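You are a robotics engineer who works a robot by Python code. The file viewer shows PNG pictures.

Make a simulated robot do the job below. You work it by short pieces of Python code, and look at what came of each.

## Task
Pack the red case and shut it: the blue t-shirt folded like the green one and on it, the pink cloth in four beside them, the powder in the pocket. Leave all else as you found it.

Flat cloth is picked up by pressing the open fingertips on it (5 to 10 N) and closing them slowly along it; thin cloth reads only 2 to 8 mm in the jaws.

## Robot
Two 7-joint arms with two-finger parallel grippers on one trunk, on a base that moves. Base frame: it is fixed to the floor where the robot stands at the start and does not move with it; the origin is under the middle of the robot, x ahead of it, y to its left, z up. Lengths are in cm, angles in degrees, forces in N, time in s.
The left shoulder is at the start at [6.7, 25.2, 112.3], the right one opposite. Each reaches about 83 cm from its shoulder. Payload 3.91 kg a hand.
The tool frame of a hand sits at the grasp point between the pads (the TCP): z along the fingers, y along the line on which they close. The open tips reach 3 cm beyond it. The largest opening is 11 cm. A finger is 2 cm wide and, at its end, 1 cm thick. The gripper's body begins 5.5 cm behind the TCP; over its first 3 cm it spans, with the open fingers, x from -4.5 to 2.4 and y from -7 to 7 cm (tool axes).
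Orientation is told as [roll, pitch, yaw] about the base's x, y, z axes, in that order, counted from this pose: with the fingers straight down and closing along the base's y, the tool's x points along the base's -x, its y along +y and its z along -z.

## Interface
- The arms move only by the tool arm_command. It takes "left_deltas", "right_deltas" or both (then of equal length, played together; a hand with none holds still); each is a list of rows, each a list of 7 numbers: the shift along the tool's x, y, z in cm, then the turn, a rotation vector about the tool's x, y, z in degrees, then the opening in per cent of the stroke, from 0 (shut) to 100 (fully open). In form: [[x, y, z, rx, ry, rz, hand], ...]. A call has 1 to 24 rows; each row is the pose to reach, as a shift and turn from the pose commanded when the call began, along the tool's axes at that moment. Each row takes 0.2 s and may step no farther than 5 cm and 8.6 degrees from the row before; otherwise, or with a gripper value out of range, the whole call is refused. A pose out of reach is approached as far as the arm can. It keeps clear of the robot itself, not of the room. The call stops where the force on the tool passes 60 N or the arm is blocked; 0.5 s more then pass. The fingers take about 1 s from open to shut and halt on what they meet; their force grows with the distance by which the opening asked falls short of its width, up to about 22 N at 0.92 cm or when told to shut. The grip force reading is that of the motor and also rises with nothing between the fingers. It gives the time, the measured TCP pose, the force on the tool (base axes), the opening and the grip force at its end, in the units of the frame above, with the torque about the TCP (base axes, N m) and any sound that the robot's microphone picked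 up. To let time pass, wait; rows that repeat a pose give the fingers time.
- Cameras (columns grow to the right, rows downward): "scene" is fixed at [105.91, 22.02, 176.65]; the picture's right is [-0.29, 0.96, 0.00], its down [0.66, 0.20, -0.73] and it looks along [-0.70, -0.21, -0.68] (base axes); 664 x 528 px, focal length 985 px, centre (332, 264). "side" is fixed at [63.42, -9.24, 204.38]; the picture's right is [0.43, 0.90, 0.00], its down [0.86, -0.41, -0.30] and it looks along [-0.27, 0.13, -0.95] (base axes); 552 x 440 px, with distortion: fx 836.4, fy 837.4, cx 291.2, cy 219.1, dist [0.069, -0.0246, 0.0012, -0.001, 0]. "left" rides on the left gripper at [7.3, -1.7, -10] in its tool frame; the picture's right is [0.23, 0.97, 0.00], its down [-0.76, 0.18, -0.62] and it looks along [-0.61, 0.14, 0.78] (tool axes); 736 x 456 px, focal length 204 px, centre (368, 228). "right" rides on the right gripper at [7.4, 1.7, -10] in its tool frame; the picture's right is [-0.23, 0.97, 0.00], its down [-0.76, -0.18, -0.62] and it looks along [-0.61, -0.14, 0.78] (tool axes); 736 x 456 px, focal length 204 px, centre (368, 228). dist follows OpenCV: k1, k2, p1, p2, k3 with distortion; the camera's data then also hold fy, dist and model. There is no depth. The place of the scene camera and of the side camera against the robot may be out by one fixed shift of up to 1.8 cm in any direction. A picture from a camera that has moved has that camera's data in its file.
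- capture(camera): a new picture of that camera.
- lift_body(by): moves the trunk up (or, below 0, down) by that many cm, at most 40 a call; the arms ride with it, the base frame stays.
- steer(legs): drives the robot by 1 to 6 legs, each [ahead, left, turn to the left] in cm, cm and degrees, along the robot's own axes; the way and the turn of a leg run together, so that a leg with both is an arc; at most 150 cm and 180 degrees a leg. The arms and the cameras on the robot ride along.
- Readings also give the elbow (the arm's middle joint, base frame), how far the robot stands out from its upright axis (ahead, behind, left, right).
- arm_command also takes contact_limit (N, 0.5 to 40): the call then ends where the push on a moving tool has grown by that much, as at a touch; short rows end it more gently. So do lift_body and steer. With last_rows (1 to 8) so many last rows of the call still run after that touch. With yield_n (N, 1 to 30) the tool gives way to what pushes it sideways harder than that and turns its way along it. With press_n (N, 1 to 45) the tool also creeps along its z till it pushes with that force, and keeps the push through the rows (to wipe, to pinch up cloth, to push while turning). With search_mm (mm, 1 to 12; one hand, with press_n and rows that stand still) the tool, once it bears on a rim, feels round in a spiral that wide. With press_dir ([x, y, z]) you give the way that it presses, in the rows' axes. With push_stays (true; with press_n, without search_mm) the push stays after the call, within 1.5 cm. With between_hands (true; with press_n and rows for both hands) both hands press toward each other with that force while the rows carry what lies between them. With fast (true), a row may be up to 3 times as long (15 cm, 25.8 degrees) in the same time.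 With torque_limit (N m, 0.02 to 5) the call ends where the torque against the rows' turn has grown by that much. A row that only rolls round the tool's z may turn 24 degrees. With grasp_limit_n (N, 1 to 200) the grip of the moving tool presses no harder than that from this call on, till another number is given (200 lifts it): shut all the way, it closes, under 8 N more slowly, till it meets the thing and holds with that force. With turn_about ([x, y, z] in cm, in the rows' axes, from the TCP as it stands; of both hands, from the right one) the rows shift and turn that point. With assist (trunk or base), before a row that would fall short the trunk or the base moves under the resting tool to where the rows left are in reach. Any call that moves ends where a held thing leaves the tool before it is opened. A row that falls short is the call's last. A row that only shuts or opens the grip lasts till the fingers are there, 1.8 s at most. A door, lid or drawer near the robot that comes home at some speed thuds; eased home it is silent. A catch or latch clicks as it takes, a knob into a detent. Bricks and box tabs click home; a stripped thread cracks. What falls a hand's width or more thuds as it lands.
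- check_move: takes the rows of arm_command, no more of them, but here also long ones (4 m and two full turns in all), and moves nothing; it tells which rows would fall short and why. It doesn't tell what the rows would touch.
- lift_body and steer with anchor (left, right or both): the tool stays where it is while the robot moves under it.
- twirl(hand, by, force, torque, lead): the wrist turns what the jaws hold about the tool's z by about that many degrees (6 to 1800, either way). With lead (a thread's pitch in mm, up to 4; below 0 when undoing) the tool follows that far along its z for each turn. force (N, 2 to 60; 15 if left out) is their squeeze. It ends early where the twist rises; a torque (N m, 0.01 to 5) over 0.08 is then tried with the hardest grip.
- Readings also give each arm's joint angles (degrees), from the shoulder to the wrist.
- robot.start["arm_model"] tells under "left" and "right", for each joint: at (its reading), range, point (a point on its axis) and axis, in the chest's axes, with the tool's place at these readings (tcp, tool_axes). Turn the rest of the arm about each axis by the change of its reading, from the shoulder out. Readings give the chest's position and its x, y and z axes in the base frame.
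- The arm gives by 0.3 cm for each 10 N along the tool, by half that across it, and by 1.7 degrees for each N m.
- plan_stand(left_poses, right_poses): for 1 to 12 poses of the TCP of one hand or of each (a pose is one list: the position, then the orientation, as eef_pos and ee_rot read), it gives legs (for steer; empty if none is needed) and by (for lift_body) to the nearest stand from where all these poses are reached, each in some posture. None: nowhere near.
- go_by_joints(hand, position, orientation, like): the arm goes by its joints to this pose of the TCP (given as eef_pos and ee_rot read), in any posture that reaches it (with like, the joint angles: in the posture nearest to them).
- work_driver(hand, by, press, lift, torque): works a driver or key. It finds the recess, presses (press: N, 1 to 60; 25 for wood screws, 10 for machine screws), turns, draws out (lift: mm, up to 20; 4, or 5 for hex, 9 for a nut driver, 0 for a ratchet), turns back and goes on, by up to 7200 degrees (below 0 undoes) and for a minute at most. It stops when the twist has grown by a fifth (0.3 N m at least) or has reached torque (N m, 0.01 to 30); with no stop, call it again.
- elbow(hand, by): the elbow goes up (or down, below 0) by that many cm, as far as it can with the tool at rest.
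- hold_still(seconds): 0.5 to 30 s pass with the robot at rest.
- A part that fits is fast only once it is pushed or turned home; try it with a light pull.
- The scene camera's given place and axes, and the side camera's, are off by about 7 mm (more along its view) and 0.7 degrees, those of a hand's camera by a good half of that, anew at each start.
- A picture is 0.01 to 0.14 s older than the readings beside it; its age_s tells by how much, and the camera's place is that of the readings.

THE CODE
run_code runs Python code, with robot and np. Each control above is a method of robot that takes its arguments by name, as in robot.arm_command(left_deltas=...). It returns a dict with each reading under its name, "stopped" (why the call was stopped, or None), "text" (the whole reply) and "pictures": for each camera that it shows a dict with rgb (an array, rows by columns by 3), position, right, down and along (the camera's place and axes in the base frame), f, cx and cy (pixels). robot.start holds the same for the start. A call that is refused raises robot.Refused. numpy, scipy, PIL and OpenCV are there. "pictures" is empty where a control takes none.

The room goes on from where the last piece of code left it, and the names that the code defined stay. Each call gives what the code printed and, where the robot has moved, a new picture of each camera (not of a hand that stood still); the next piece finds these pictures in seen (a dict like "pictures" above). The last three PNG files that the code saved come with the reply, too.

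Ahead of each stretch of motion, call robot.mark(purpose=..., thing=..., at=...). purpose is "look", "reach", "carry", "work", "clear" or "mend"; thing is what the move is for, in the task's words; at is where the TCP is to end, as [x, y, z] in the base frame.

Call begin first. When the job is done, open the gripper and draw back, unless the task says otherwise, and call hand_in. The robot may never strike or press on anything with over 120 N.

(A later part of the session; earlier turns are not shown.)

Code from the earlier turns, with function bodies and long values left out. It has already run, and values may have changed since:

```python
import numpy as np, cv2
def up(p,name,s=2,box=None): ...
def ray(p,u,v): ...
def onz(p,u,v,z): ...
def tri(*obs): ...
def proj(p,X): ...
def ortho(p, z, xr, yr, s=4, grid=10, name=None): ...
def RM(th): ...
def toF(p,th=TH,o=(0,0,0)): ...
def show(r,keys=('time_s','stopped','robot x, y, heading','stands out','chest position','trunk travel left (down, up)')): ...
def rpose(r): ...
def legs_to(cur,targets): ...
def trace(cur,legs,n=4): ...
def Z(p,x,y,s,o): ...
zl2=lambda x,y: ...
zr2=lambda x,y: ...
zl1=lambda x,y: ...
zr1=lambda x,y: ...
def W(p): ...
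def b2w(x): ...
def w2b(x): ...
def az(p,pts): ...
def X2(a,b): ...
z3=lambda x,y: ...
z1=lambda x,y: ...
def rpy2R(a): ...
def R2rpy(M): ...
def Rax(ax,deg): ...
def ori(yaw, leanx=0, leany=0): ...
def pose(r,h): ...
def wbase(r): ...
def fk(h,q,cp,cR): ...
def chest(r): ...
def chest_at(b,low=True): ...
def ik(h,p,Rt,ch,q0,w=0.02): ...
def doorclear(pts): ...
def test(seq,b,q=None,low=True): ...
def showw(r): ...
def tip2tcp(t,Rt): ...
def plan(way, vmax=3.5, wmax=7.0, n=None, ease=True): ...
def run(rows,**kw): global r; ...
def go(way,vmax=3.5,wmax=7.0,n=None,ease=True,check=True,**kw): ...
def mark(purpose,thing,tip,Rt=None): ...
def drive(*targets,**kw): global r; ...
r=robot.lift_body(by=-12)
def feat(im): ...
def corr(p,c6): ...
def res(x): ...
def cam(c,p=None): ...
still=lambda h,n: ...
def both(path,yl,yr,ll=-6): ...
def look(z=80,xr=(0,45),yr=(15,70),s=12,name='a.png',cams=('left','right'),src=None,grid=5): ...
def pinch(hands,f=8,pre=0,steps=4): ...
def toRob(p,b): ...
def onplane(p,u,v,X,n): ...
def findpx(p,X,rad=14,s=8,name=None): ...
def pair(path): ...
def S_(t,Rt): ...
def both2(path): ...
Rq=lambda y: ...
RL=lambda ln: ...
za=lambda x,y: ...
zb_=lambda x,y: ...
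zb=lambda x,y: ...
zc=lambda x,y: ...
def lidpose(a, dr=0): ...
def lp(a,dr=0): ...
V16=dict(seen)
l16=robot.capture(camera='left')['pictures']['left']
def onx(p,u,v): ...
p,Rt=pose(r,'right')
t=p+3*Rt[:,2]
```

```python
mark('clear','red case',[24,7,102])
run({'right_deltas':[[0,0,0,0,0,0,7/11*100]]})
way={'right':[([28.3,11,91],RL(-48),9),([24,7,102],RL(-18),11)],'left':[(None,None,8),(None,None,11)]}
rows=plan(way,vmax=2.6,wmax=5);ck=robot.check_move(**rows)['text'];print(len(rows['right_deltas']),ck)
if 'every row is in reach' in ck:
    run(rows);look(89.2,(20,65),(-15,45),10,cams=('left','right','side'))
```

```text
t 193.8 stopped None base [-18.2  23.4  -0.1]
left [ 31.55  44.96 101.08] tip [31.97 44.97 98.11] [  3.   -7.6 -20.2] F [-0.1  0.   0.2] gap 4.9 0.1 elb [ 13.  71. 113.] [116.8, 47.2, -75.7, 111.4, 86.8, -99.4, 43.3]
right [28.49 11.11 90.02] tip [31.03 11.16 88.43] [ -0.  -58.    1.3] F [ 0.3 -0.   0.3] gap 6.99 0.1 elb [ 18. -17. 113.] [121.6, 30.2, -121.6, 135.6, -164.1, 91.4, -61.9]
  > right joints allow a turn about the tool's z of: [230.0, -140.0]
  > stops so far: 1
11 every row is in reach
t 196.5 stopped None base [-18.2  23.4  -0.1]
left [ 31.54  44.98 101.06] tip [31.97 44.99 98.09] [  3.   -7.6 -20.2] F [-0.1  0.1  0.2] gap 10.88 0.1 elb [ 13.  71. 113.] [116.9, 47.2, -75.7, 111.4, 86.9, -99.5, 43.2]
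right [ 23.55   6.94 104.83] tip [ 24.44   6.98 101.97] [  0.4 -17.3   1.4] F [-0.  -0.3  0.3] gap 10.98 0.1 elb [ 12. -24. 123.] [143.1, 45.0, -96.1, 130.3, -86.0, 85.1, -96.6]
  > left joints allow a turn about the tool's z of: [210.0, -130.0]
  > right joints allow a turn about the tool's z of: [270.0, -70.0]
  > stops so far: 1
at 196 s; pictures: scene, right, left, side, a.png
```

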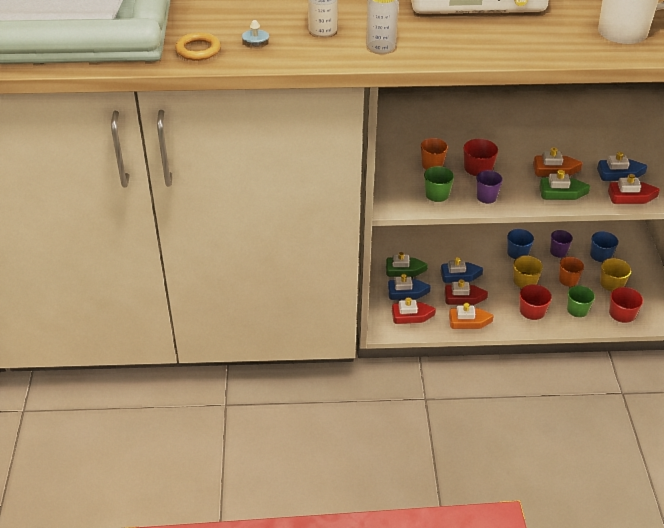

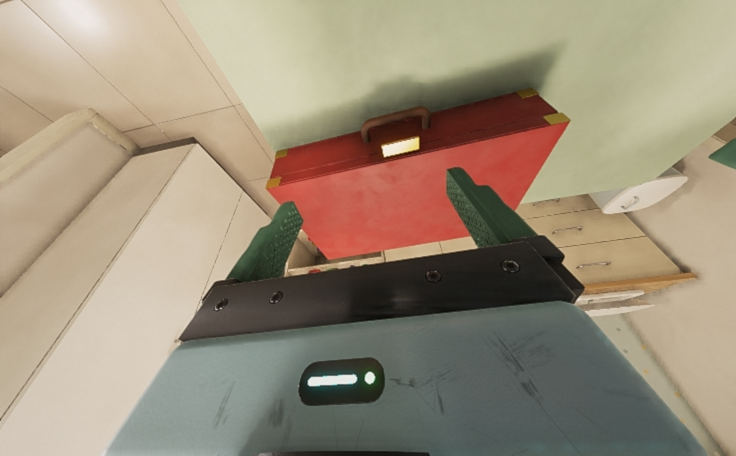

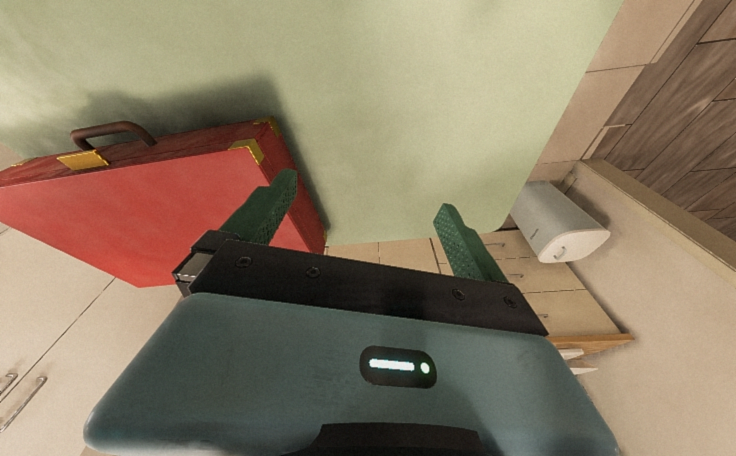

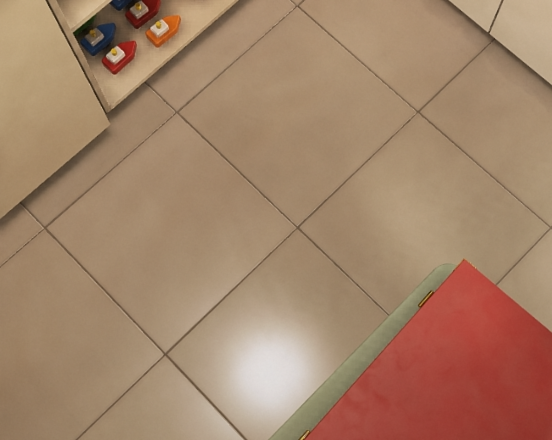

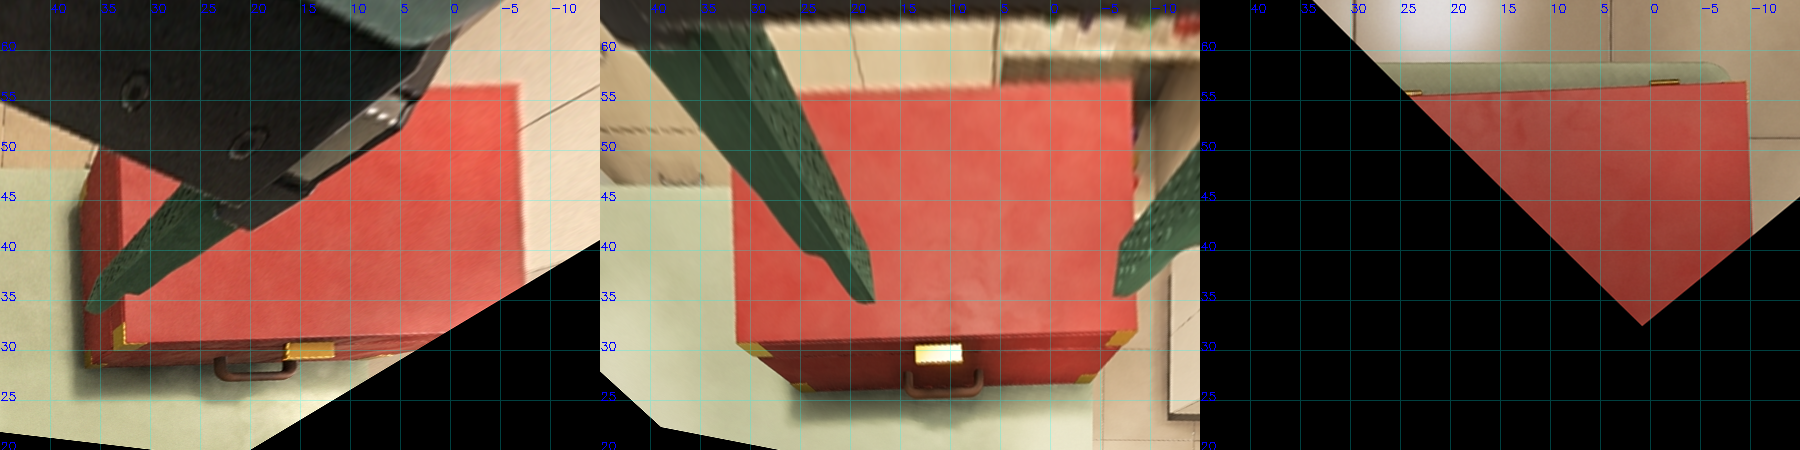

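Request:
hand_in()

```text
Handed in.
```

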